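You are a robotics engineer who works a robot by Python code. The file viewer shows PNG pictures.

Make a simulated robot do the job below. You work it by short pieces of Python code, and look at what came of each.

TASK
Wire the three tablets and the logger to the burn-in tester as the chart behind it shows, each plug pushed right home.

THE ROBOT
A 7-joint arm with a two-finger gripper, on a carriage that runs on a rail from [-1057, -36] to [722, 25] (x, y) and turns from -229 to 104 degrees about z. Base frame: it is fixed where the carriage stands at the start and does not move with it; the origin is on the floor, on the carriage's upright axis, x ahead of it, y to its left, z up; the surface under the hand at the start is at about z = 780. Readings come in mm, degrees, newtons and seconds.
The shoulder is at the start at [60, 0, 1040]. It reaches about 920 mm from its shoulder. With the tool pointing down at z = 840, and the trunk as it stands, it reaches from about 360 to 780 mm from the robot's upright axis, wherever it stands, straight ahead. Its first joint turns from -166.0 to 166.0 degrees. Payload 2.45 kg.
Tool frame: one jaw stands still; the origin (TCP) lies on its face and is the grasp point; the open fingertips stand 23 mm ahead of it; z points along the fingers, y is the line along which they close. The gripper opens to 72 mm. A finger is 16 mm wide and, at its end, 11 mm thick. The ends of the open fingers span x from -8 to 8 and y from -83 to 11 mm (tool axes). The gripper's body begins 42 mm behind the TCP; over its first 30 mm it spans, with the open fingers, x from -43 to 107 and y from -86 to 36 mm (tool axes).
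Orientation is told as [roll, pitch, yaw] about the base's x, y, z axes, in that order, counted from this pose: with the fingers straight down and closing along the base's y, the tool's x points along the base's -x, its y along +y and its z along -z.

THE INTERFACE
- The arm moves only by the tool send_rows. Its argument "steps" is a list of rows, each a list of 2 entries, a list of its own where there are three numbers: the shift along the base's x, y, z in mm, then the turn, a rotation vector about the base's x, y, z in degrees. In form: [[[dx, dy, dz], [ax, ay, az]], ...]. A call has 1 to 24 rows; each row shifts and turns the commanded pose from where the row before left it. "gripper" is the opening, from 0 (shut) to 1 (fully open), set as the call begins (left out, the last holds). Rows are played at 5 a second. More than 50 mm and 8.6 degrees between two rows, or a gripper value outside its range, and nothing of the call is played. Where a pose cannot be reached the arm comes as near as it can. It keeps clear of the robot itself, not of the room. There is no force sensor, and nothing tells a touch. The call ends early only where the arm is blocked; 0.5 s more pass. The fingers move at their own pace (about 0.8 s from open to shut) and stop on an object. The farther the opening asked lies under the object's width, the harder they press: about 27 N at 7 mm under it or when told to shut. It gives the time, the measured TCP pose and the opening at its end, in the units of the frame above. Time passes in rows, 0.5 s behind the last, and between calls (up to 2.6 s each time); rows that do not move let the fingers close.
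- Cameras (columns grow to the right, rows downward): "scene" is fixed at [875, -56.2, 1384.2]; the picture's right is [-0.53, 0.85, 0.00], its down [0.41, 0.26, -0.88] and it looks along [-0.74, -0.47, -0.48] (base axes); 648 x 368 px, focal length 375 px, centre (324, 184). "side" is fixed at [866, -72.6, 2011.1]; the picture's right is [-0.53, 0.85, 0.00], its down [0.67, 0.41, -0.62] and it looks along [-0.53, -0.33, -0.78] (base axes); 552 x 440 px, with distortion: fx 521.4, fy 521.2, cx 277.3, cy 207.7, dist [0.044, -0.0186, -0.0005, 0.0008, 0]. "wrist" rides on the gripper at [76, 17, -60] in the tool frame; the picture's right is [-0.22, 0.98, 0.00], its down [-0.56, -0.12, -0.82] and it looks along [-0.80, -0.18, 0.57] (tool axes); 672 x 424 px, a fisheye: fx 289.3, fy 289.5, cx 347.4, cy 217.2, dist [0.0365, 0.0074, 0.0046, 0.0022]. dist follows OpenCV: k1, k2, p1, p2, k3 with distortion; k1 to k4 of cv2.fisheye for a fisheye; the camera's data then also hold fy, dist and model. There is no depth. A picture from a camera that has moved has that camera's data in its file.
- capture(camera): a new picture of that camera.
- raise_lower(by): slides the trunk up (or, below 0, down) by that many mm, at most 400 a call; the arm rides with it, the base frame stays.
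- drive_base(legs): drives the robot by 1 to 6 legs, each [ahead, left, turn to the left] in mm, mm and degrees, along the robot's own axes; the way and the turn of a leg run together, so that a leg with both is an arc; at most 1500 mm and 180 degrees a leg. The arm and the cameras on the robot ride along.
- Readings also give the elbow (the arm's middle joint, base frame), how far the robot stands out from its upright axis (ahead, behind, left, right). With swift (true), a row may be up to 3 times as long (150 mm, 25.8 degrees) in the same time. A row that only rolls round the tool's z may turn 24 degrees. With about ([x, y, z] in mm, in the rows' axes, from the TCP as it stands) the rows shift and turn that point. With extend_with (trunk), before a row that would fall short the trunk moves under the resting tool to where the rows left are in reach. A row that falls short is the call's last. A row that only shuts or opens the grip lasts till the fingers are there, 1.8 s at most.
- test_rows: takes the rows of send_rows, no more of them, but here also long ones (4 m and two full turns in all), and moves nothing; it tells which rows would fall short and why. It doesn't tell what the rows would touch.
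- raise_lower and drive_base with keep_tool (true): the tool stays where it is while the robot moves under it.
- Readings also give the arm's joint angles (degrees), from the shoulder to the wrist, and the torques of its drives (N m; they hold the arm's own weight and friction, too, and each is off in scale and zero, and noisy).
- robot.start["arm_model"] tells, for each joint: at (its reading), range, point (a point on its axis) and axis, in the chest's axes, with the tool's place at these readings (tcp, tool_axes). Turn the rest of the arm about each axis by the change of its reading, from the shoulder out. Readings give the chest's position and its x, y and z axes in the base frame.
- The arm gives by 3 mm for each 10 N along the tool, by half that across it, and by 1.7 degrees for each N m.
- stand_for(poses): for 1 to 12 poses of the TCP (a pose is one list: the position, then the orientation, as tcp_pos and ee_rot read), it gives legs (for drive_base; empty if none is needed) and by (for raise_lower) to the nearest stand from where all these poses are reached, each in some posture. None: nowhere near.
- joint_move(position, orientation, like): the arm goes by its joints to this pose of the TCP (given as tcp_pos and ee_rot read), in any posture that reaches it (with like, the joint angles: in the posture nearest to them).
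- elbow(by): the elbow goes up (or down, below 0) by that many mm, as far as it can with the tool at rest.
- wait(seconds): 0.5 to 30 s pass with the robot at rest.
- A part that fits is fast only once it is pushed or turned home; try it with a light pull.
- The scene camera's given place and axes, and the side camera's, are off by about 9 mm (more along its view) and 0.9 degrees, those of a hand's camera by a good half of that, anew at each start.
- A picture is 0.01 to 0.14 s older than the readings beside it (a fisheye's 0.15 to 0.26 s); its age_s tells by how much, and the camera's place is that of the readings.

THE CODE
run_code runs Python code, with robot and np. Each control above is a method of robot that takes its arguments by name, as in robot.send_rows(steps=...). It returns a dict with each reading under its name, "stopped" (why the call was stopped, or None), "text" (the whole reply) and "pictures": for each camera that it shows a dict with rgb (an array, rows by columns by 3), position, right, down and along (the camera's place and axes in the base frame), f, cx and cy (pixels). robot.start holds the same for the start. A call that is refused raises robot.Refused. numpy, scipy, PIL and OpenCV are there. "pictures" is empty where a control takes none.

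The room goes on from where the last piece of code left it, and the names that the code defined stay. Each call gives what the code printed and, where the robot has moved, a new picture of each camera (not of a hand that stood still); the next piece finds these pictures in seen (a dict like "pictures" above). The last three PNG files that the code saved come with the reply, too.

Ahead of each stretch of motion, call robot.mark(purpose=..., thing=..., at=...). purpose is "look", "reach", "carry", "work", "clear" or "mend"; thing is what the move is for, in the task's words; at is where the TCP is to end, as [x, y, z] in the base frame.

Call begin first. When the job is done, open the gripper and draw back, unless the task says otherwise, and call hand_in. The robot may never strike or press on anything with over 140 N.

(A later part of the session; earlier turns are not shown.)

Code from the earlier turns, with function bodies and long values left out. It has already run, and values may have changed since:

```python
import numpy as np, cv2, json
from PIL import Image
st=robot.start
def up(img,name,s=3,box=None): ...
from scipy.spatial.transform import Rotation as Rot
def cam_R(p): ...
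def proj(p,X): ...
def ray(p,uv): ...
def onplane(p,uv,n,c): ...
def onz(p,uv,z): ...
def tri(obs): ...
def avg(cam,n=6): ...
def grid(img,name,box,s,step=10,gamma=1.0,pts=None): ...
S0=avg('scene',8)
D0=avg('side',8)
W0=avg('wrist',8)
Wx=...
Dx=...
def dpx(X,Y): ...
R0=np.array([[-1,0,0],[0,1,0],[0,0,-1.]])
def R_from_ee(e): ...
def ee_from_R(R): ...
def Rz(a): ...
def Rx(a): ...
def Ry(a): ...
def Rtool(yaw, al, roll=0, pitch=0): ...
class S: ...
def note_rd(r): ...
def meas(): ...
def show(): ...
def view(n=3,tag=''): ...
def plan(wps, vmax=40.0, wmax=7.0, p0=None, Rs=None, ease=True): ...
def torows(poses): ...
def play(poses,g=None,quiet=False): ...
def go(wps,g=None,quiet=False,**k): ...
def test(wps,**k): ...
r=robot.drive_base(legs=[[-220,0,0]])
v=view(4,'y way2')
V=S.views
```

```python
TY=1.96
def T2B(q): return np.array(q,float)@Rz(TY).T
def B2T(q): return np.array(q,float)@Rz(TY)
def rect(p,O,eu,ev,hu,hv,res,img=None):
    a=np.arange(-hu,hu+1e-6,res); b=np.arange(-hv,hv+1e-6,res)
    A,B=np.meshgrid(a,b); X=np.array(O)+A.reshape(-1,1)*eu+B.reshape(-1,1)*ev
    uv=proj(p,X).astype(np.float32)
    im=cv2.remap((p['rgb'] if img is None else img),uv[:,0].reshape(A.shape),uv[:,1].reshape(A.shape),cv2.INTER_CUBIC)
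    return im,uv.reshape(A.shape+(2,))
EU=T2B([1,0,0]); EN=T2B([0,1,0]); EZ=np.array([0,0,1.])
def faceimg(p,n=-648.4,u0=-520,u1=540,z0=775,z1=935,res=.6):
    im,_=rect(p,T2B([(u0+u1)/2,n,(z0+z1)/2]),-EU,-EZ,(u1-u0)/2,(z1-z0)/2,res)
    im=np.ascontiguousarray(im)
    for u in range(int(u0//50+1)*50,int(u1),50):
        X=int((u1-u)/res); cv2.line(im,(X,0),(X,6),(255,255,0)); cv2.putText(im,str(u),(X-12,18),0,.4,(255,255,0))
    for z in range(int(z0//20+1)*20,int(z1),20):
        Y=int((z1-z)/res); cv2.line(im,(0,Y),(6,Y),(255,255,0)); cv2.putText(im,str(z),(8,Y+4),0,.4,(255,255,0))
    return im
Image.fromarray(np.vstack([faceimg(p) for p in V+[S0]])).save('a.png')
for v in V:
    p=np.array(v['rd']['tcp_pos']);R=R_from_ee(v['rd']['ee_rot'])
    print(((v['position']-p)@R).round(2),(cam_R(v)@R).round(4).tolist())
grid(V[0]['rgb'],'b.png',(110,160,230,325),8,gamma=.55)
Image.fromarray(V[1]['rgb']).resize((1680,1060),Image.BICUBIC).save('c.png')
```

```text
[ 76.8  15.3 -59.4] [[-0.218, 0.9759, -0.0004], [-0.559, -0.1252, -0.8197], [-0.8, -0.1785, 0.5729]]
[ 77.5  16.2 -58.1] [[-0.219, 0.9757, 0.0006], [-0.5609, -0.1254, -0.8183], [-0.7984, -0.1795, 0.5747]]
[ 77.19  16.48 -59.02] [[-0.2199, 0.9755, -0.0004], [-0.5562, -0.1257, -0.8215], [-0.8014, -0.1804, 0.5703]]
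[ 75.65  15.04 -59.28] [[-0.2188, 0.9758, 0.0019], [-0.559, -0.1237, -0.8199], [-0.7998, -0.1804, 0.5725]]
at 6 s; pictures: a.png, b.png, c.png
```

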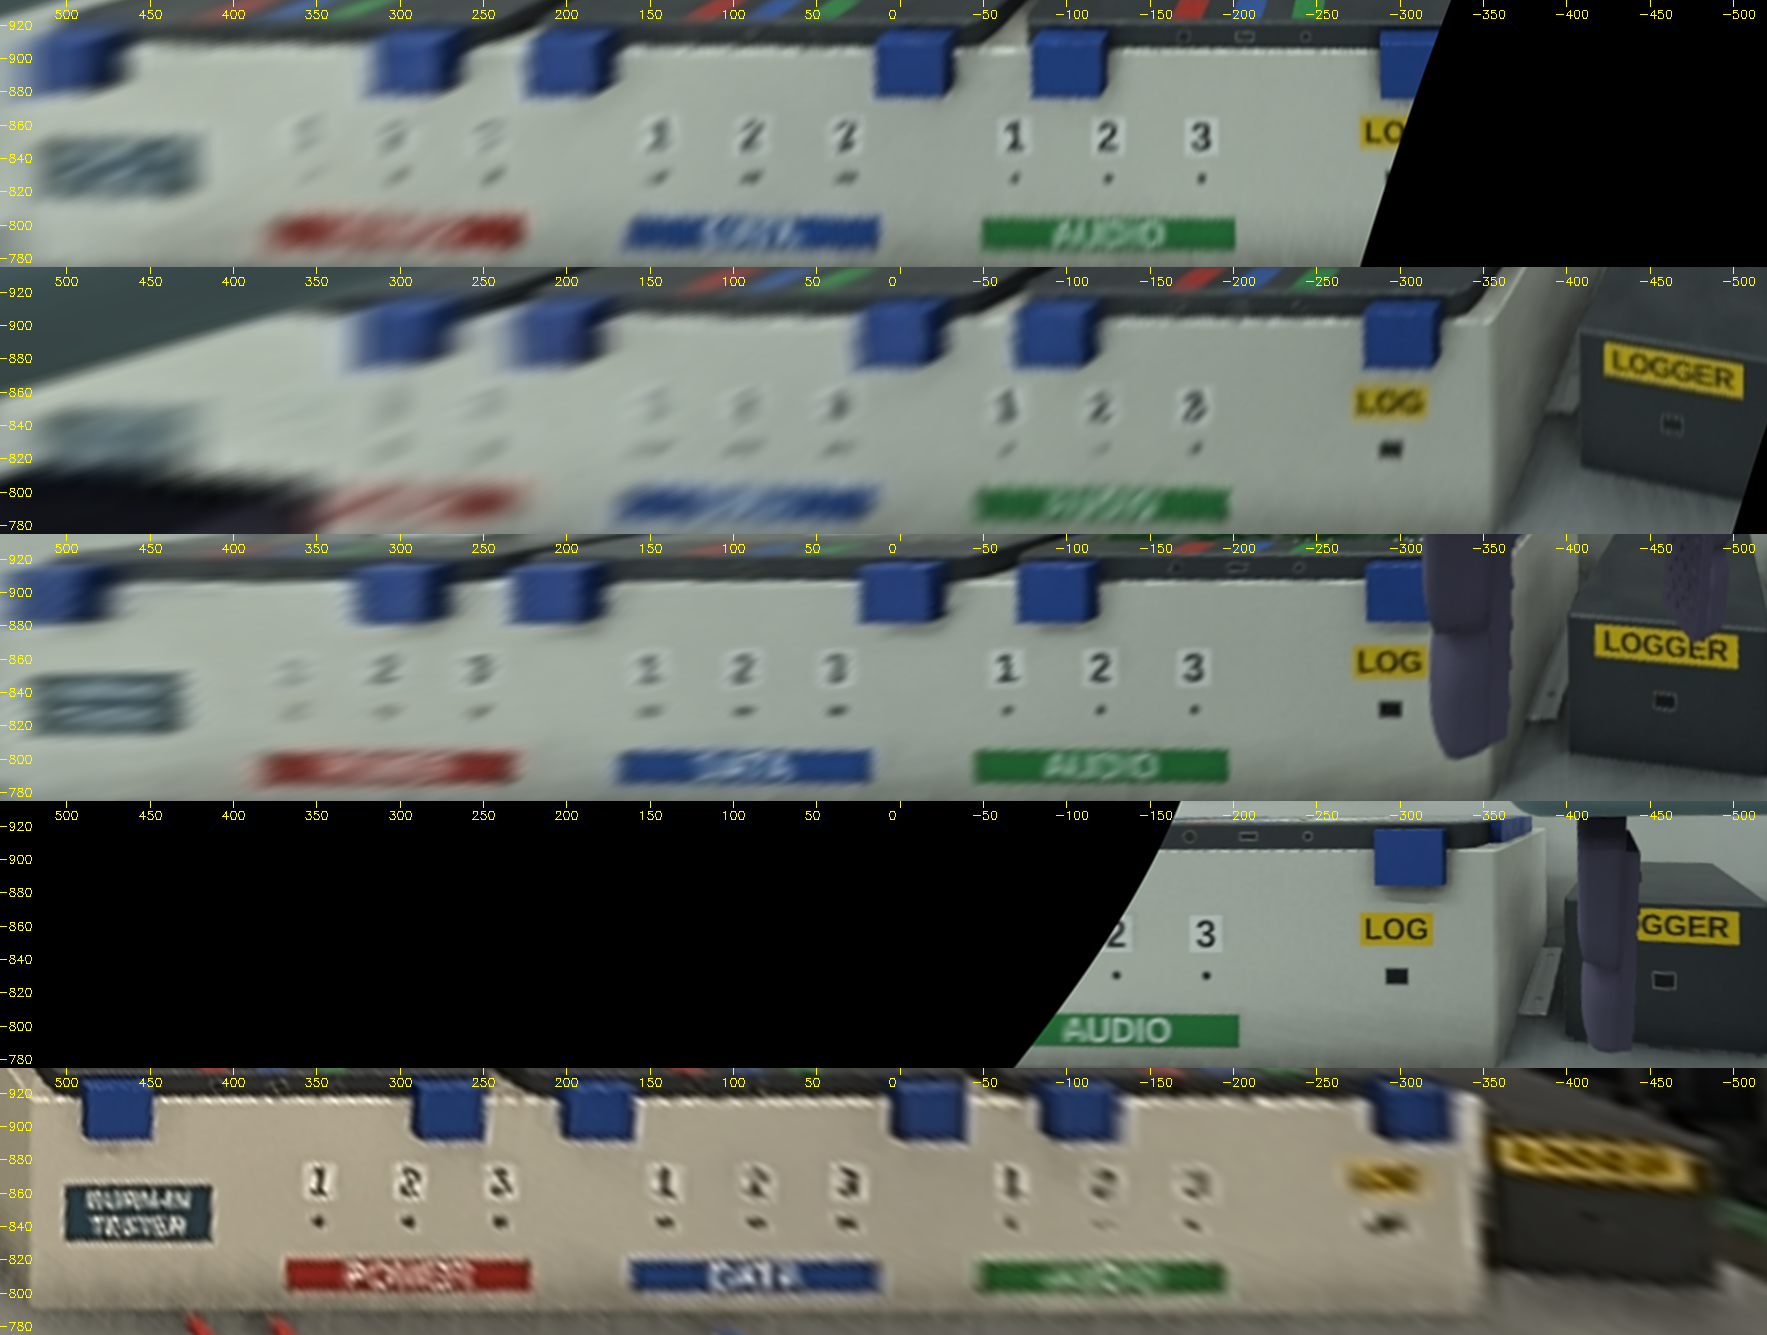

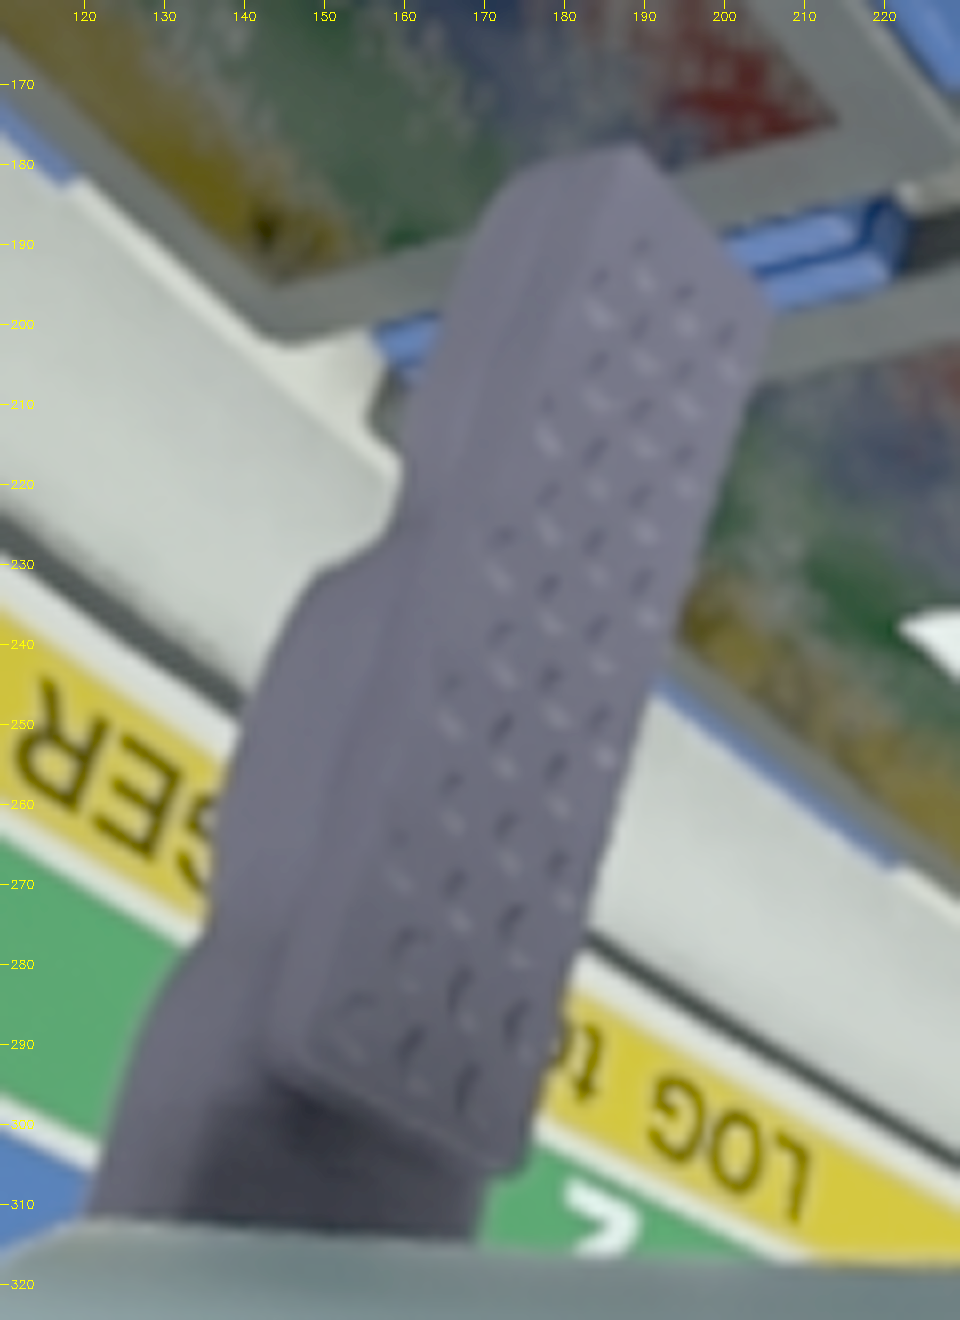

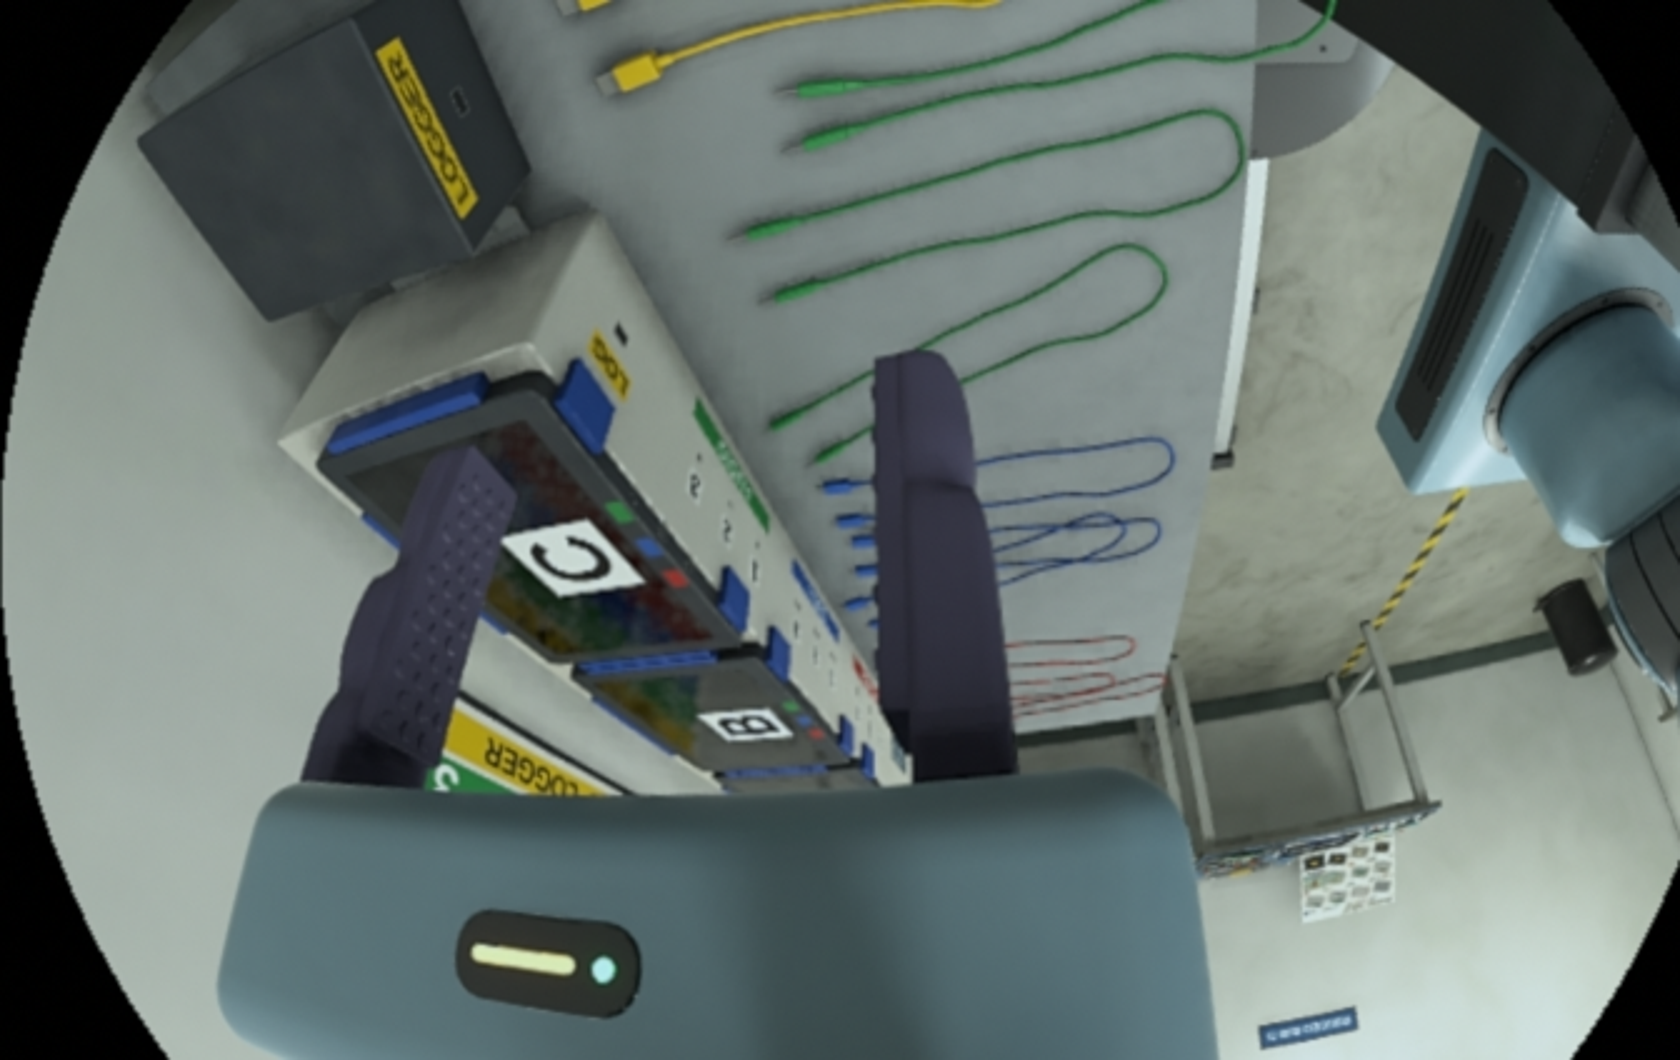

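```python
from scipy.sparse import lil_matrix
def rv2R(r): return Rot.from_rotvec(r,degrees=True).as_matrix()
def R2rv(R): return Rot.from_matrix(R).as_rotvec(degrees=True)
WK={k:W0[k] for k in('f','fy','cx','cy','dist','model')}
def mkcam(K,pos,Rc,rgb=None):
    d=dict(K); d.update(position=np.array(pos,float),right=Rc[0],down=Rc[1],along=Rc[2],Rc=Rc); 
    if rgb is not None: d['rgb']=rgb
    return d
_camR=cam_R
def cam_R(p): return p['Rc'] if 'Rc' in p else _camR(p)
def nominal():
    ps=[];Rs=[]
    for v in S.views:
        p=np.array(v['rd']['tcp_pos']);R=R_from_ee(v['rd']['ee_rot']); ps.append((v['position']-p)@R); Rs.append(cam_R(v)@R)
    return np.mean(ps,0),Rot.from_matrix(np.array(Rs)).mean().as_matrix()
S.X0p,S.X0R=nominal(); S.X0p=np.array([76.3,16.5,-59.6]); S.Xp,S.XR=S.X0p.copy(),S.X0R.copy()
def prior(v):
    p1=np.array(v['rd']['tcp_pos']);R1=R_from_ee(v['rd']['ee_rot'])
    R2=cam_R(v).T@S.X0R; R=rv2R(.5*R2rv(R2@R1.T))@R1; p2=v['position']-R@S.X0p
    return (p1+p2)/2,R
def toolpose(v):
    if 'tp' not in v: v['tp'],v['tR']=prior(v)
    return v['tp'],v['tR']
def wcam(p,R,rgb=None): return mkcam(WK,p+R@S.Xp,S.XR@R.T,rgb)
def C(v):
    if v.get('fixed'): return mkcam({k:v[k] for k in('f','fy','cx','cy','dist','model') if k in v},v['cp'],v['cR'],v['rgb'])
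    return wcam(*toolpose(v),v['rgb'])
def TC(v=None): return mkcam(WK,S.Xp,S.XR,None if v is None else v['rgb'])
for f in (S0,D0): f['fixed']=True; f['cp']=np.array(f['position']); f['cR']=cam_R(f); f['obs']={}
LM={}
def addlm(name,v,uv,n0,hu,hv,kind='face',plane=None):
    c=C(v); nrm=EN if kind!='top' else EZ
    if plane is not None: nrm=plane
    X=onplane(c,uv,nrm,n0)[0] if np.isscalar(n0) else np.array(n0,float)
    LM[name]=dict(X=X,ref=v,uv=np.array(uv,float),hu=hu,hv=hv,kind=kind,nrm=np.array(nrm,float))
    v.setdefault('obs',{})[name]=np.array(uv,float)
def axes_of(n):
    if abs(n[2])>.9: return EU,EN
    eu=np.cross(n,EZ); eu/=np.linalg.norm(eu); return eu,np.cross(eu,n)
def handmask(v):
    # pixels hidden by the gripper itself
    m=np.zeros((424,672),np.uint8)
    if v.get('fixed'): return None
    w=v['rd']['grip_width']; tc=TC()
    for y0,s in((0,1),(-w,-1)):
        pts=[[x,y0+s*d,z] for x in(-9,9) for z,dd in((24,12),(-45,18)) for d in(-.5,dd)]
        cv2.fillConvexPoly(m,cv2.convexHull(proj(tc,pts).round().astype(np.int32)),1)
    cv2.fillPoly(m,[np.array([(84,424),(84,370),(100,310),(440,302),(475,318),(492,424)],np.int32)],1)
    yy,xx=np.mgrid[:424,:672]; m[np.hypot(xx-347,yy-217)>338]=1
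    return m
def match(v,name,srch=4,hm=None,dbg=False):
    L=LM[name]; c=C(v); cr=C(L['ref']); n=L['nrm']; eu,ev=axes_of(n)
    dv=c['position']-L['X']
    if dv@n/np.linalg.norm(dv)<.18 or (-dv)@cam_R(c)[2]<0: return None
    Xr=onplane(cr,L['uv'],n,L['X']@n)[0]
    cs=proj(c,[L['X']+a*L['hu']*eu+b*L['hv']*ev for a in(-1,0,1) for b in(-1,0,1)])
    H,W=v['rgb'].shape[:2]; x0,y0=np.floor(cs.min(0)).astype(int)-1; x1,y1=np.ceil(cs.max(0)).astype(int)+2
    if x0-srch-2<0 or y0-srch-2<0 or x1+srch+2>W or y1+srch+2>H: return None
    ss=3; xs=x0-.5+(np.arange((x1-x0)*ss)+.5)/ss; ys=y0-.5+(np.arange((y1-y0)*ss)+.5)/ss
    A,B=np.meshgrid(xs,ys); X=onplane(c,np.c_[A.ravel(),B.ravel()],n,L['X']@n)-L['X']
    m=((abs(X@eu)<=L['hu'])&(abs(X@ev)<=L['hv'])).reshape(A.shape).astype(np.float32)
    uv=proj(cr,X+Xr).astype(np.float32)
    T=cv2.remap(cr['rgb'].astype(np.float32),uv[:,0].reshape(A.shape),uv[:,1].reshape(A.shape),cv2.INTER_CUBIC)
    T=cv2.resize(cv2.GaussianBlur(T,(0,0),1.0),(x1-x0,y1-y0),interpolation=cv2.INTER_AREA); m=cv2.resize(m,(x1-x0,y1-y0),interpolation=cv2.INTER_AREA)>.5
    if m.sum()<25: return None
    if hm is not None and hm[y0:y1,x0:x1][m].mean()>.01: return None
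    I=v['rgb'].astype(np.float32); t=T[m]; t=t-t.mean(0); tn=np.linalg.norm(t)
    best=(-2,0,0)
    for dy in range(-srch,srch+1):
        for dx in range(-srch,srch+1):
            a=I[y0+dy:y1+dy,x0+dx:x1+dx][m]; a=a-a.mean(0); s=(a*t).sum()/(tn*np.linalg.norm(a)+1e-6)
            if s>best[0]: best=(s,dx,dy)
    d=np.array(best[1:],float); yy,xx=np.nonzero(m); xx=xx+x0; yy=yy+y0
    from scipy.ndimage import map_coordinates
    X0,Y0=x0-srch-2,y0-srch-2; sub=I[Y0:y1+srch+2,X0:x1+srch+2]
    from scipy.ndimage import spline_filter
    sf=[spline_filter(sub[...,k],3,mode='nearest') for k in range(3)]
    def samp(d):
        a=np.stack([map_coordinates(sf[k],[yy+d[1]-Y0,xx+d[0]-X0],order=3,prefilter=False,mode='nearest') for k in range(3)],1); a=a-a.mean(0); return (a/(np.linalg.norm(a)+1e-6)).ravel()
    tt=(t/tn).ravel()
    for it in range(8):
        a=samp(d); J=np.c_[(samp(d+[.1,0])-samp(d-[.1,0]))/.2,(samp(d+[0,.1])-samp(d-[0,.1]))/.2]
        s=np.clip(np.linalg.lstsq(J,tt-a,rcond=None)[0],-.7,.7); d+=s
        if abs(s).max()<.005: break
    sc=samp(d)@tt
    if abs(d).max()>srch+.5: return None
    return proj(c,L['X'])[0]+d,sc,d
def matchall(v,srch=4,thr=.85,names=None,maxd=700):
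    hm=handmask(v); v.setdefault('obs',{}); out={}
    for k,L in LM.items():
        if names is not None and k not in names: continue
        if L['ref'] is v: v['obs'][k]=L['uv']; continue
        v['obs'].pop(k,None)
        if not v.get('fixed') and np.linalg.norm(C(v)['position']-L['X'])>maxd: continue
        r=match(v,k,srch,hm)
        if r is not None and r[1]>thr: v['obs'][k]=r[0]; out[k]=(r[2].round(1).tolist(),round(float(r[1]),2))
    return out
NF=-648.4
v=V[3]
for k,uv,hu,hv in [('LOG',(521.5,170.5),11,9),('lLOG',(530.5,202.6),25,12),('A3',(623.2,162.4),7,7),('A2',(659.5,160.1),6,6),('dA3',(633.1,187.4),11,13),('bA-',(595,133),10,12),('tA',(640,132.6),25,12)]: addlm(k,v,uv,NF,hu,hv)
for k,uv,hu,hv in [('Cg',(602.8,261.2),7,5),('Cb',(634.1,254.5),9,5),('Cr',(661.2,247.9),6,5)]: addlm(k,v,uv,NF,hu,hv,'tab')
for k,uv,hu,hv in [('LGR',(328.3,189.5),11,9),('lR',(284,231),12,12),('lGG',(325,228),15,12)]: addlm(k,v,uv,-668,hu,hv,'logger')
def fromrect(v,u,z): return proj(v,T2B([u,NF,z]))[0]
v=V[2]
for k,u,z,hu,hv in [('A1',-65,830,7,7),('dA1',-64,855,11,13),('dA2',-120,855,11,13),('bA+',-45,796,10,12),('bD-',17,796,10,12),('D3',37,829.5,11,7),('dD3',38,855,12,13)]: addlm(k,v,fromrect(v,u,z),NF,hu,hv)
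v=V[0]
for k,u,z,hu,hv in [('D2',88.5,828.5,11,8),('D1',145,828.5,11,8),('dD2',89,854,13,14),('dD1',145,854,13,14),('bD+',163,795,12,13)]: addlm(k,v,fromrect(v,u,z),NF,hu,hv)
for k,u,z,hu,hv in [('P1',349,843,11,11),('P2',294.5,843,11,11),('P3',239.5,843,11,11),('bP-',222,811,14,14),('bP+',368,811,14,14),('dP1',349,867,13,14),('dP2',294.5,867,13,14),('dP3',239.5,867,13,14)]: addlm(k,S0,fromrect(S0,u,z),NF,hu,hv)
for k in('Cr','Cb','Cg','Br','Bb','Bg'): addlm('m'+k,V[0],Wx[k],920,14,8,'top')
addlm('tC',V[0],(131,115),920,36,36,'top'); addlm('tB',V[0],(249,244),920,36,36,'top')
for k in('Ar','Ab','Ag'): addlm('m'+k,D0,Dx[k],925,14,9,'top')
X,e=tri([(V[0],(84,266)),(V[3],(590,351)),(S0,(260.2,93.2))]); print(B2T(X),e); NC=B2T(X)[1]
for k,uv in [('c3',(590,351)),('c2',(594,386)),('c1',(642,335)),('c3b',(645,365)),('cL',(622,315))]: addlm(k,V[3],uv,NC,26,26,'chart')
addlm('cP2',V[0],(57,334),NC,26,26,'chart')
for i,v in enumerate(V[:4]+[S0,D0]): print(i,matchall(v,7,.8))
```

```text
[ -95.9573326  -900.09348566 1040.12539099] [array([-2.4, -1.6]), array([2.1, 2.7]), array([-0.5,  1.4])]
0 {'A3': ([1.4, 0.2], 0.99), 'A2': ([1.9, 1.0], 0.99), 'dA3': ([1.5, -0.0], 0.97), 'bA-': ([1.3, -0.1], 0.99), 'tA': ([1.9, 0.9], 0.8), 'Cg': ([0.8, -0.3], 0.95), 'Cb': ([1.1, 0.4], 0.85), 'Cr': ([1.5, 1.2], 0.86), 'A1': ([-1.2, -2.5], 0.97), 'dA1': ([-1.4, -2.9], 0.97), 'dA2': ([-1.2, -3.1], 0.97), 'bA+': ([-1.1, -2.1], 0.99), 'bD-': ([-1.2, -1.9], 0.99), 'D3': ([-1.4, -2.2], 0.99), 'dD3': ([-1.3, -2.3], 0.9), 'P3': ([1.0, -4.1], 0.97), 'bP-': ([1.2, -4.2], 0.97), 'c3': ([2.1, 4.6], 0.99), 'c2': ([2.2, 5.1], 0.99)}
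1 {'LOG': ([1.6, 0.5], 0.99), 'lLOG': ([1.8, 0.5], 0.92), 'A3': ([1.6, 0.9], 0.97), 'dA3': ([2.0, 1.2], 0.88), 'bA-': ([1.9, 0.8], 0.98), 'LGR': ([3.6, 1.3], 0.86), 'dA1': ([0.1, -0.5], 0.93), 'dA2': ([0.4, -0.7], 0.94), 'bA+': ([0.1, -0.4], 0.99), 'bD-': ([-0.3, -0.5], 0.96), 'dD3': ([-0.0, -0.3], 0.9), 'mCr': ([1.6, 1.8], 0.98), 'mCb': ([1.9, 2.0], 0.98), 'mCg': ([2.1, 2.2], 0.97), 'mBb': ([0.9, 0.8], 0.96), 'mBg': ([0.9, 0.9], 0.96)}
2 {'LOG': ([2.1, 0.4], 1.0), 'A3': ([2.9, 0.2], 0.99), 'A2': ([3.3, 0.1], 0.99), 'dA3': ([3.1, 0.3], 0.97), 'bA-': ([2.7, 0.0], 0.99), 'tA': ([3.0, -0.1], 0.88), 'Cg': ([3.0, 1.0], 0.94), 'Cb': ([3.4, 1.1], 0.88), 'LGR': ([3.1, 0.8], 0.93), 'D2': ([1.1, 0.2], 0.96), 'D1': ([1.0, 0.2], 0.94), 'dD2': ([1.1, 0.3], 0.95), 'dD1': ([1.2, 0.1], 0.93), 'mCr': ([3.1, 1.9], 0.93), 'mCb': ([3.4, 2.2], 0.93), 'mCg': ([3.7, 2.6], 0.84), 'mBg': ([1.6, 0.9], 0.91), 'tC': ([3.2, 2.1], 0.96), 'tB': ([1.5, 0.6], 0.92)}
3 {}
4 {'lLOG': ([-0.6, -2.1], 0.89), 'dA1': ([0.5, -3.9], 0.93), 'bD-': ([0.7, -4.9], 0.98), 'dD3': ([1.4, -4.6], 0.91), 'bD+': ([0.4, -5.1], 0.93), 'mBr': ([1.6, -4.6], 0.83), 'tC': ([0.5, -2.8], 0.94), 'tB': ([2.4, -4.4], 0.93), 'mAr': ([1.1, -3.7], 0.93), 'mAb': ([1.0, -3.5], 0.92), 'mAg': ([1.1, -3.3], 0.91), 'c3': ([-0.4, -2.5], 0.98), 'c2': ([-0.2, -2.4], 0.97), 'c1': ([-0.8, -2.7], 0.96), 'c3b': ([-0.7, -2.8], 0.96), 'cL': ([-0.7, -2.6], 0.93), 'cP2': ([1.4, -0.8], 0.96)}
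5 {'lLOG': ([-0.8, -0.8], 0.88), 'dD3': ([1.4, -3.2], 0.95), 'dD2': ([0.6, -2.4], 0.86), 'bD+': ([0.4, -2.0], 0.97), 'P1': ([-0.1, 3.0], 0.99), 'P2': ([-0.1, 2.7], 0.98), 'P3': ([-0.1, 2.3], 0.99), 'bP-': ([0.2, 2.1], 0.99), 'bP+': ([-0.1, 3.1], 0.97), 'dP2': ([-0.0, 2.5], 0.83), 'dP3': ([-0.1, 2.1], 0.9), 'mCr': ([-0.5, -1.6], 0.9), 'mCb': ([-0.6, -1.4], 0.95), 'mCg': ([-0.8, -1.3], 0.87), 'mBr': ([1.2, -2.7], 0.93), 'mBb': ([0.9, -2.5], 0.93), 'mBg': ([0.7, -2.4], 0.92), 'tC': ([-0.1, -1.3], 0.98), 'tB': ([1.7, -2.4], 0.96), 'c3': ([-2.3, 0.2], 0.98), 'c2': ([-2.3, -0.1], 0.97), 'c1': ([-2.9, 0.6], 0.98), 'c3b': ([-2.9, 0.4], 0.97), 'cL': ([-2.6, 0.6], 0.96), 'cP2': ([-0.8, 0.6], 0.97)}
at 6 s; pictures: none, as the robot has not moved
```

```python
S.G=dict(fy=TY,fn=NF,tabn=NF,ly=10.,ln=-600.,cn=NC,zs=830.,zt=914.,ztop=920.,zb=-23.,hx=8.)
S.G['ln']=float(LM['LGR']['X']@(Rz(10)@[0,1,0]))
FING=[((1,0,1),(349.2,143.0)),((1,0,-1),(351.5,283.5)),((-1,0,-1),(362.3,301)),
 ((1,43.1,1),(242.3,164.3)),((-1,43.1,1),(257.8,186.5)),((-1,43.1,-1),(233.8,306.5)),
 ((1,72,1),(188.3,177.3)),((-1,72,1),(206.8,197)),((-1,72,-1),(174.2,306))]
SOCK=['P1','P2','P3','D1','D2','D3','A1','A2','A3','LOG']; TAB=[a+b for a in'ABC' for b in'rbg']
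def ba(views=None,fixed=(S0,D0),fing=True,verbose=True,wf=1/.7):
    views=[v for v in (S.views if views is None else views) if len(v.get('obs',{}))>=2]; allv=views+list(fixed)
    names=list(LM); gk=list(S.G); ni={k:i for i,k in enumerate(names)}
    pri=[prior(v) for v in views]
    x0=[np.r_[S.Xp-S.X0p,R2rv(S.XR.T@S.X0R)],np.array([S.G[k] for k in gk])]
    for v,(p,R) in zip(views,pri): tp,tR=toolpose(v); x0.append(np.r_[tp-p,R2rv(tR@R.T)])
    for f in fixed: x0.append(np.r_[f['cp']-f['position'],R2rv(f['cR'].T@_camR(f))])
    x0.append(np.array([LM[k]['X'] for k in names]).ravel()); x0=np.concatenate(x0)
    og=6; ov=6+len(gk); ol=ov+6*len(allv); Xi=x0[ol:].reshape(-1,3).copy(); g0=x0[og:ov].copy()
    idx=[np.array([ni[k] for k in v['obs'] if k in ni]) for v in allv]; uv=[np.array([v['obs'][k] for k in v['obs'] if k in ni]) for v in allv]
    def res(x,pat=None):
        out=[]
        def add(r,cols):
            r=np.atleast_1d(r).ravel(); out.append(r)
            if pat is not None: pat.append((len(r),cols))
        Xp=S.X0p+x[:3]; XR=S.X0R@rv2R(x[3:6]).T; G=dict(zip(gk,x[og:ov])); X=x[ol:].reshape(-1,3)
        gc=lambda *ks:[og+gk.index(k) for k in ks]
        add(np.r_[x[:3]/4,x[3:6]/.5],list(range(6))); add((x[og:ov]-g0)/30,list(range(og,ov))); add((G['hx']-8)/.3,gc('hx'))
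        for j,v in enumerate(allv):
            d=x[ov+6*j:ov+6*j+6]; cols=list(range(ov+6*j,ov+6*j+6))
            if v.get('fixed'):
                c=mkcam({k:v[k] for k in('f','fy','cx','cy','dist','model') if k in v},v['position']+d[:3],_camR(v)@rv2R(d[3:]).T); add(np.r_[d[:3]/9,d[3:]/.9],cols); sg=.3
            else:
                p=pri[j][0]+d[:3]; R=rv2R(d[3:])@pri[j][1]; c=mkcam(WK,p+R@Xp,XR@R.T); add(np.r_[d[:3]/.45,d[3:]/.1],cols); sg=.15; cols=cols+list(range(6))
            e=(proj(c,X[idx[j]])-uv[j])/sg
            if pat is None: out.append(e.ravel())
            else:
                for i,ee in zip(idx[j],e): add(ee,cols+[ol+3*i+a for a in range(3)])
        fn=np.array([-np.sin(np.radians(G['fy'])),np.cos(np.radians(G['fy'])),0]); ln=np.array([-np.sin(np.radians(G['ly'])),np.cos(np.radians(G['ly'])),0])
        for i,k in enumerate(names):
            kd=LM[k]['kind']; cols=[ol+3*i+a for a in range(3)]; add((X[i]-Xi[i])/40,cols)
            if kd=='face': add((X[i]@fn-G['fn'])/.3,cols+gc('fy','fn'))
            if kd=='tab': add((X[i]@fn-G['tabn'])/.3,cols+gc('fy','tabn')); add((X[i,2]-G['zt'])/.2,cols+gc('zt'))
            if kd=='chart': add((X[i]@fn-G['cn'])/1.,cols+gc('fy','cn'))
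            if kd=='top': add((X[i,2]-G['ztop'])/.3,cols+gc('ztop'))
            if kd=='logger': add((X[i]@ln-G['ln'])/.3,cols+gc('ly','ln'))
            if k in SOCK: add((X[i,2]-G['zs'])/.3,cols+gc('zs'))
        if fing:
            c=mkcam(WK,Xp,XR); P=[[a*G['hx'],-w,23 if b>0 else G['zb']] for (a,w,b),_ in FING]
            add((proj(c,P)-np.array([u for _,u in FING]))*wf,list(range(6))+gc('hx','zb'))
        return np.concatenate(out)
    pat=[]; r=res(x0,pat); Sp=lil_matrix((len(r),len(x0)),dtype=int); i=0
    for n,cols in pat: Sp[i:i+n,cols]=1; i+=n
    from scipy.optimize._numdiff import approx_derivative,group_columns
    grp=group_columns(Sp); x=x0.copy()
    for it in range(12):
        r=res(x); J=approx_derivative(res,x,method='2-point',abs_step=1e-4,sparsity=(Sp,grp),f0=r)
        w=1/np.sqrt(1+(r/2)**2) if it<3 else 1/(1+(r/2.5)**2)
        Jw=J.multiply(w[:,None]).tocsr(); H=(J.T@Jw).toarray(); dx=-np.linalg.solve(H+1e-9*np.eye(len(x)),Jw.T@r); x+=dx
        if it>3 and abs(dx).max()<.01: break
    sd=np.sqrt(np.diag(np.linalg.inv(H)))
    S.Xp=S.X0p+x[:3]; S.XR=S.X0R@rv2R(x[3:6]).T; S.G=dict(zip(gk,map(float,x[og:ov])))
    for j,v in enumerate(allv):
        d=x[ov+6*j:ov+6*j+6]
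        if v.get('fixed'): v['cp']=v['position']+d[:3]; v['cR']=_camR(v)@rv2R(d[3:]).T
        else: v['tp']=pri[j][0]+d[:3]; v['tR']=rv2R(d[3:])@pri[j][1]
        e=proj(C(v),x[ol:].reshape(-1,3)[idx[j]])-uv[j]
        if verbose and (verbose>1 or j>=len(allv)-8): print(j,v.get('tag'),len(e),'d',d.round(2),'rms',np.sqrt((e**2).mean()).round(2),'max',abs(e).max().round(2))
    for i,k in enumerate(names):
        LM[k]['X']=x[ol+3*i:ol+3*i+3].copy()
        if LM[k]['kind']=='logger': LM[k]['nrm']=Rz(S.G['ly'])@[0,1,0]
        elif LM[k]['kind']!='top': LM[k]['nrm']=Rz(S.G['fy'])@[0,1,0]
    print('X',S.Xp.round(2),x[3:6].round(2),'sd',sd[:6].round(2)); print({k:(round(v,2),round(float(s),2)) for (k,v),s in zip(S.G.items(),sd[og:ov])})
    if verbose: print('fing',(proj(TC(),[[a*S.G['hx'],-w,23 if b>0 else S.G['zb']] for (a,w,b),_ in FING])-np.array([u for _,u in FING])).round(1).tolist())
ba(fing=False)
for v in V[:4]+[S0,D0]: matchall(v,3,.88)
ba(fing=False)
ba()
for k in SOCK+['Cr','Cb','Cg','LGR','mCr','mCb','mCg','mBr','mBb','mBg','mAr','mAb','mAg']: print(k,B2T(LM[k]['X']).round(1))
```

```text
0 start 33 d [ 0.16 -0.03  0.14  0.01  0.01  0.01] rms 0.04 max 0.11
1 after drive 16 d [-0.17 -0.13 -0.12  0.01 -0.01  0.01] rms 0.09 max 0.24
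2 y way1 26 d [ 0.05  0.23 -0.92  0.07  0.03 -0.13] rms 0.07 max 0.2
3 y way2 18 d [-0.04 -0.11  0.79 -0.08  0.03  0.82] rms 0.04 max 0.14
4 None 25 d [ 8.51  9.89  7.85  0.63 -0.14  0.13] rms 0.06 max 0.13
5 None 28 d [-1.1  -2.12 -2.44 -0.02 -0.08 -0.42] rms 0.07 max 0.23
X [ 76.63  14.21 -57.59] [-0.33 -0.01  0.08] sd [0.58 0.62 2.85 0.08 0.08 0.16]
{'fy': (1.77, 0.17), 'fn': (-645.49, 1.39), 'tabn': (-646.47, 1.35), 'ly': (9.27, 3.16), 'ln': (-596.58, 29.76), 'cn': (-896.99, 1.77), 'zs': (830.89, 2.92), 'zt': (914.15, 2.89), 'ztop': (922.43, 2.88), 'zb': (-23.0, 30.0), 'hx': (8.0, 0.3)}
fing [[0.5, 3.3], [-0.1, -22.2], [-0.4, -18.1], [2.9, 2.7], [4.2, 5.1], [9.2, -15.6], [2.5, 2.8], [3.2, 4.5], [9.8, -13.6]]
0 start 30 d [ 0.13 -0.01  0.12  0.03 -0.    0.02] rms 0.04 max 0.09
1 after drive 16 d [-0.12 -0.12 -0.15  0.01 -0.02  0.01] rms 0.09 max 0.22
2 y way1 23 d [-0.03  0.27 -0.73  0.08  0.04 -0.15] rms 0.07 max 0.16
3 y way2 18 d [-0.01 -0.14  0.8  -0.08  0.03  0.81] rms 0.04 max 0.12
4 None 23 d [ 7.63 10.1   6.87  0.6  -0.13  0.15] rms 0.08 max 0.29
5 None 26 d [-0.92 -2.01 -3.29 -0.01 -0.04 -0.4 ] rms 0.08 max 0.21
X [ 76.79  14.13 -57.55] [-0.34 -0.02  0.04] sd [0.6  0.66 2.86 0.08 0.08 0.17]
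{'fy': (1.8, 0.17), 'fn': (-645.2, 1.47), 'tabn': (-646.57, 1.43), 'ly': (9.32, 3.15), 'ln': (-596.62, 29.76), 'cn': (-896.68, 1.89), 'zs': (830.86, 2.94), 'zt': (914.05, 2.9), 'ztop': (922.5, 2.9), 'zb': (-23.0, 30.0), 'hx': (8.0, 0.3)}
fing [[0.6, 3.6], [0.1, -21.9], [-0.2, -17.8], [3.0, 3.0], [4.3, 5.3], [9.3, -15.4], [2.6, 3.0], [3.2, 4.7], [10.0, -13.4]]
0 start 30 d [-0.35 -0.25  0.14  0.02  0.03 -0.  ] rms 0.04 max 0.13
1 after drive 16 d [-0.68 -1.04  0.04 -0.07 -0.   -0.01] rms 0.1 max 0.28
2 y way1 23 d [ 0.26  0.55 -0.83  0.07  0.04 -0.14] rms 0.07 max 0.17
3 y way2 18 d [ 1.19  0.35  0.41 -0.1   0.    0.89] rms 0.04 max 0.11
4 None 23 d [ 4.13 15.66  7.14  0.66 -0.13  0.52] rms 0.08 max 0.32
5 None 26 d [-4.01  1.81 -4.43  0.08 -0.02 -0.05] rms 0.08 max 0.21
X [ 74.66  13.77 -58.01] [-0.38  0.05 -0.28] sd [0.3  0.24 0.36 0.08 0.08 0.14]
{'fy': (2.16, 0.15), 'fn': (-643.78, 1.21), 'tabn': (-645.28, 1.17), 'ly': (9.49, 3.16), 'ln': (-596.65, 29.76), 'cn': (-894.85, 1.62), 'zs': (831.22, 0.7), 'zt': (914.39, 0.55), 'ztop': (922.79, 0.58), 'zb': (-30.27, 0.27), 'hx': (7.25, 0.14)}
fing [[-0.4, 0.2], [-0.9, -0.0], [-1.7, 0.1], [1.3, -0.3], [1.1, 0.4], [1.5, 0.2], [0.5, -0.1], [-0.6, 0.1], [0.4, 0.0]]
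P1 [ 349.8 -642.6  831.2]
P2 [ 294.6 -642.8  831.2]
P3 [ 238.2 -643.2  831.2]
D1 [ 139.6 -643.2  831.2]
D2 [  84.1 -643.5  831.1]
D3 [  28.2 -643.7  831.5]
A1 [ -71.  -644.2  831.4]
A2 [-125.7 -644.1  831.2]
A3 [-180.7 -644.5  831.1]
LOG [-296.1 -644.8  831.2]
Cr [-169.  -645.9  914.4]
Cb [-205.1 -646.1  914.5]
Cg [-241.9 -646.   914.2]
LGR [-457.6 -662.3  821. ]
mCr [-170.  -652.9  922.8]
mCb [-205.8 -653.4  922.8]
mCg [-242.  -653.1  922.8]
mBr [ 119.8 -652.4  922.7]
mBb [  84.1 -652.6  922.7]
mBg [  48.  -652.5  922.8]
mAr [ 411.4 -650.5  922.8]
mAb [ 374.9 -649.9  922.8]
mAg [ 339.5 -650.4  922.8]
at 6 s; pictures: none, as the robot has not moved
```

```python
for v in V:
    print(v['rd']['ee_rot'],ee_from_R(prior(v)[1]).round(2),ee_from_R(v['cmd'][1]).round(2),ee_from_R(v['tR']).round(2),prior(v)[0].round(1),v['cmd'][0].round(1),v['tp'].round(1),list(v['obs']))
Image.fromarray(np.vstack([faceimg(C(p),n=-644) for p in V+[S0]])).save('a.png')
ims=[]
for v in V[:4]+[D0]:
    im,_=rect(C(v),[-250,-570,784],np.array([-1,0,0.]),np.array([0,1,0.]),280,90,.4); ims.append(im)
Image.fromarray(np.vstack(ims[1:])).save('b.png')
```

```text
[0.0, 0.0, 0.0] [0.02 0.   0.03] [0. 0. 0.] [0.05 0.03 0.02] [-199.3 -461.9 1107.6] [-199.1 -461.3 1107.7] [-199.7 -462.1 1107.7] ['D2', 'D1', 'dD2', 'dD1', 'bD+', 'mCr', 'mCb', 'mCg', 'mBr', 'mBb', 'mBg', 'tC', 'tB', 'cP2', 'A3', 'A2', 'dA3', 'bA-', 'Cg', 'A1', 'dA1', 'dA2', 'bA+', 'bD-', 'D3', 'dD3', 'P3', 'bP-', 'c3', 'c2']
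[0.0, 0.0, 0.0] [ 0.01  0.07 -0.  ] [0. 0. 0.] [-0.06  0.07 -0.02] [-420.6 -468.7 1108.4] [-420.  -468.6 1109.2] [-421.3 -469.8 1108.4] ['LOG', 'lLOG', 'A3', 'dA3', 'bA-', 'dA1', 'dA2', 'bA+', 'bD-', 'dD3', 'mCr', 'mCb', 'mCg', 'mBb', 'mBg', 'tB']
[0.0, -7.8, -54.9] [ 1.000e-02 -7.880e+00 -5.493e+01] [ -0.  -8. -55.] [ 2.000e-02 -7.800e+00 -5.507e+01] [-410.8 -510.9  989.3] [-411. -510.  990.] [-410.6 -510.4  988.5] ['A1', 'dA1', 'dA2', 'bA+', 'bD-', 'D3', 'dD3', 'LOG', 'A3', 'A2', 'dA3', 'bA-', 'tA', 'Cg', 'Cb', 'LGR', 'D2', 'D1', 'dD2', 'dD1', 'mCr', 'mCb', 'tB']
[0.0, -14.6, -85.9] [-4.000e-02 -1.459e+01 -8.590e+01] [  0. -15. -86.] [-5.00e-02 -1.47e+01 -8.50e+01] [-405.5 -546.1  893.4] [-405. -545.  895.] [-404.3 -545.8  893.8] ['LOG', 'lLOG', 'A3', 'A2', 'dA3', 'bA-', 'tA', 'Cg', 'Cb', 'Cr', 'LGR', 'lR', 'lGG', 'c3', 'c2', 'c1', 'c3b', 'cL']
at 6 s; pictures: a.png, b.png
```

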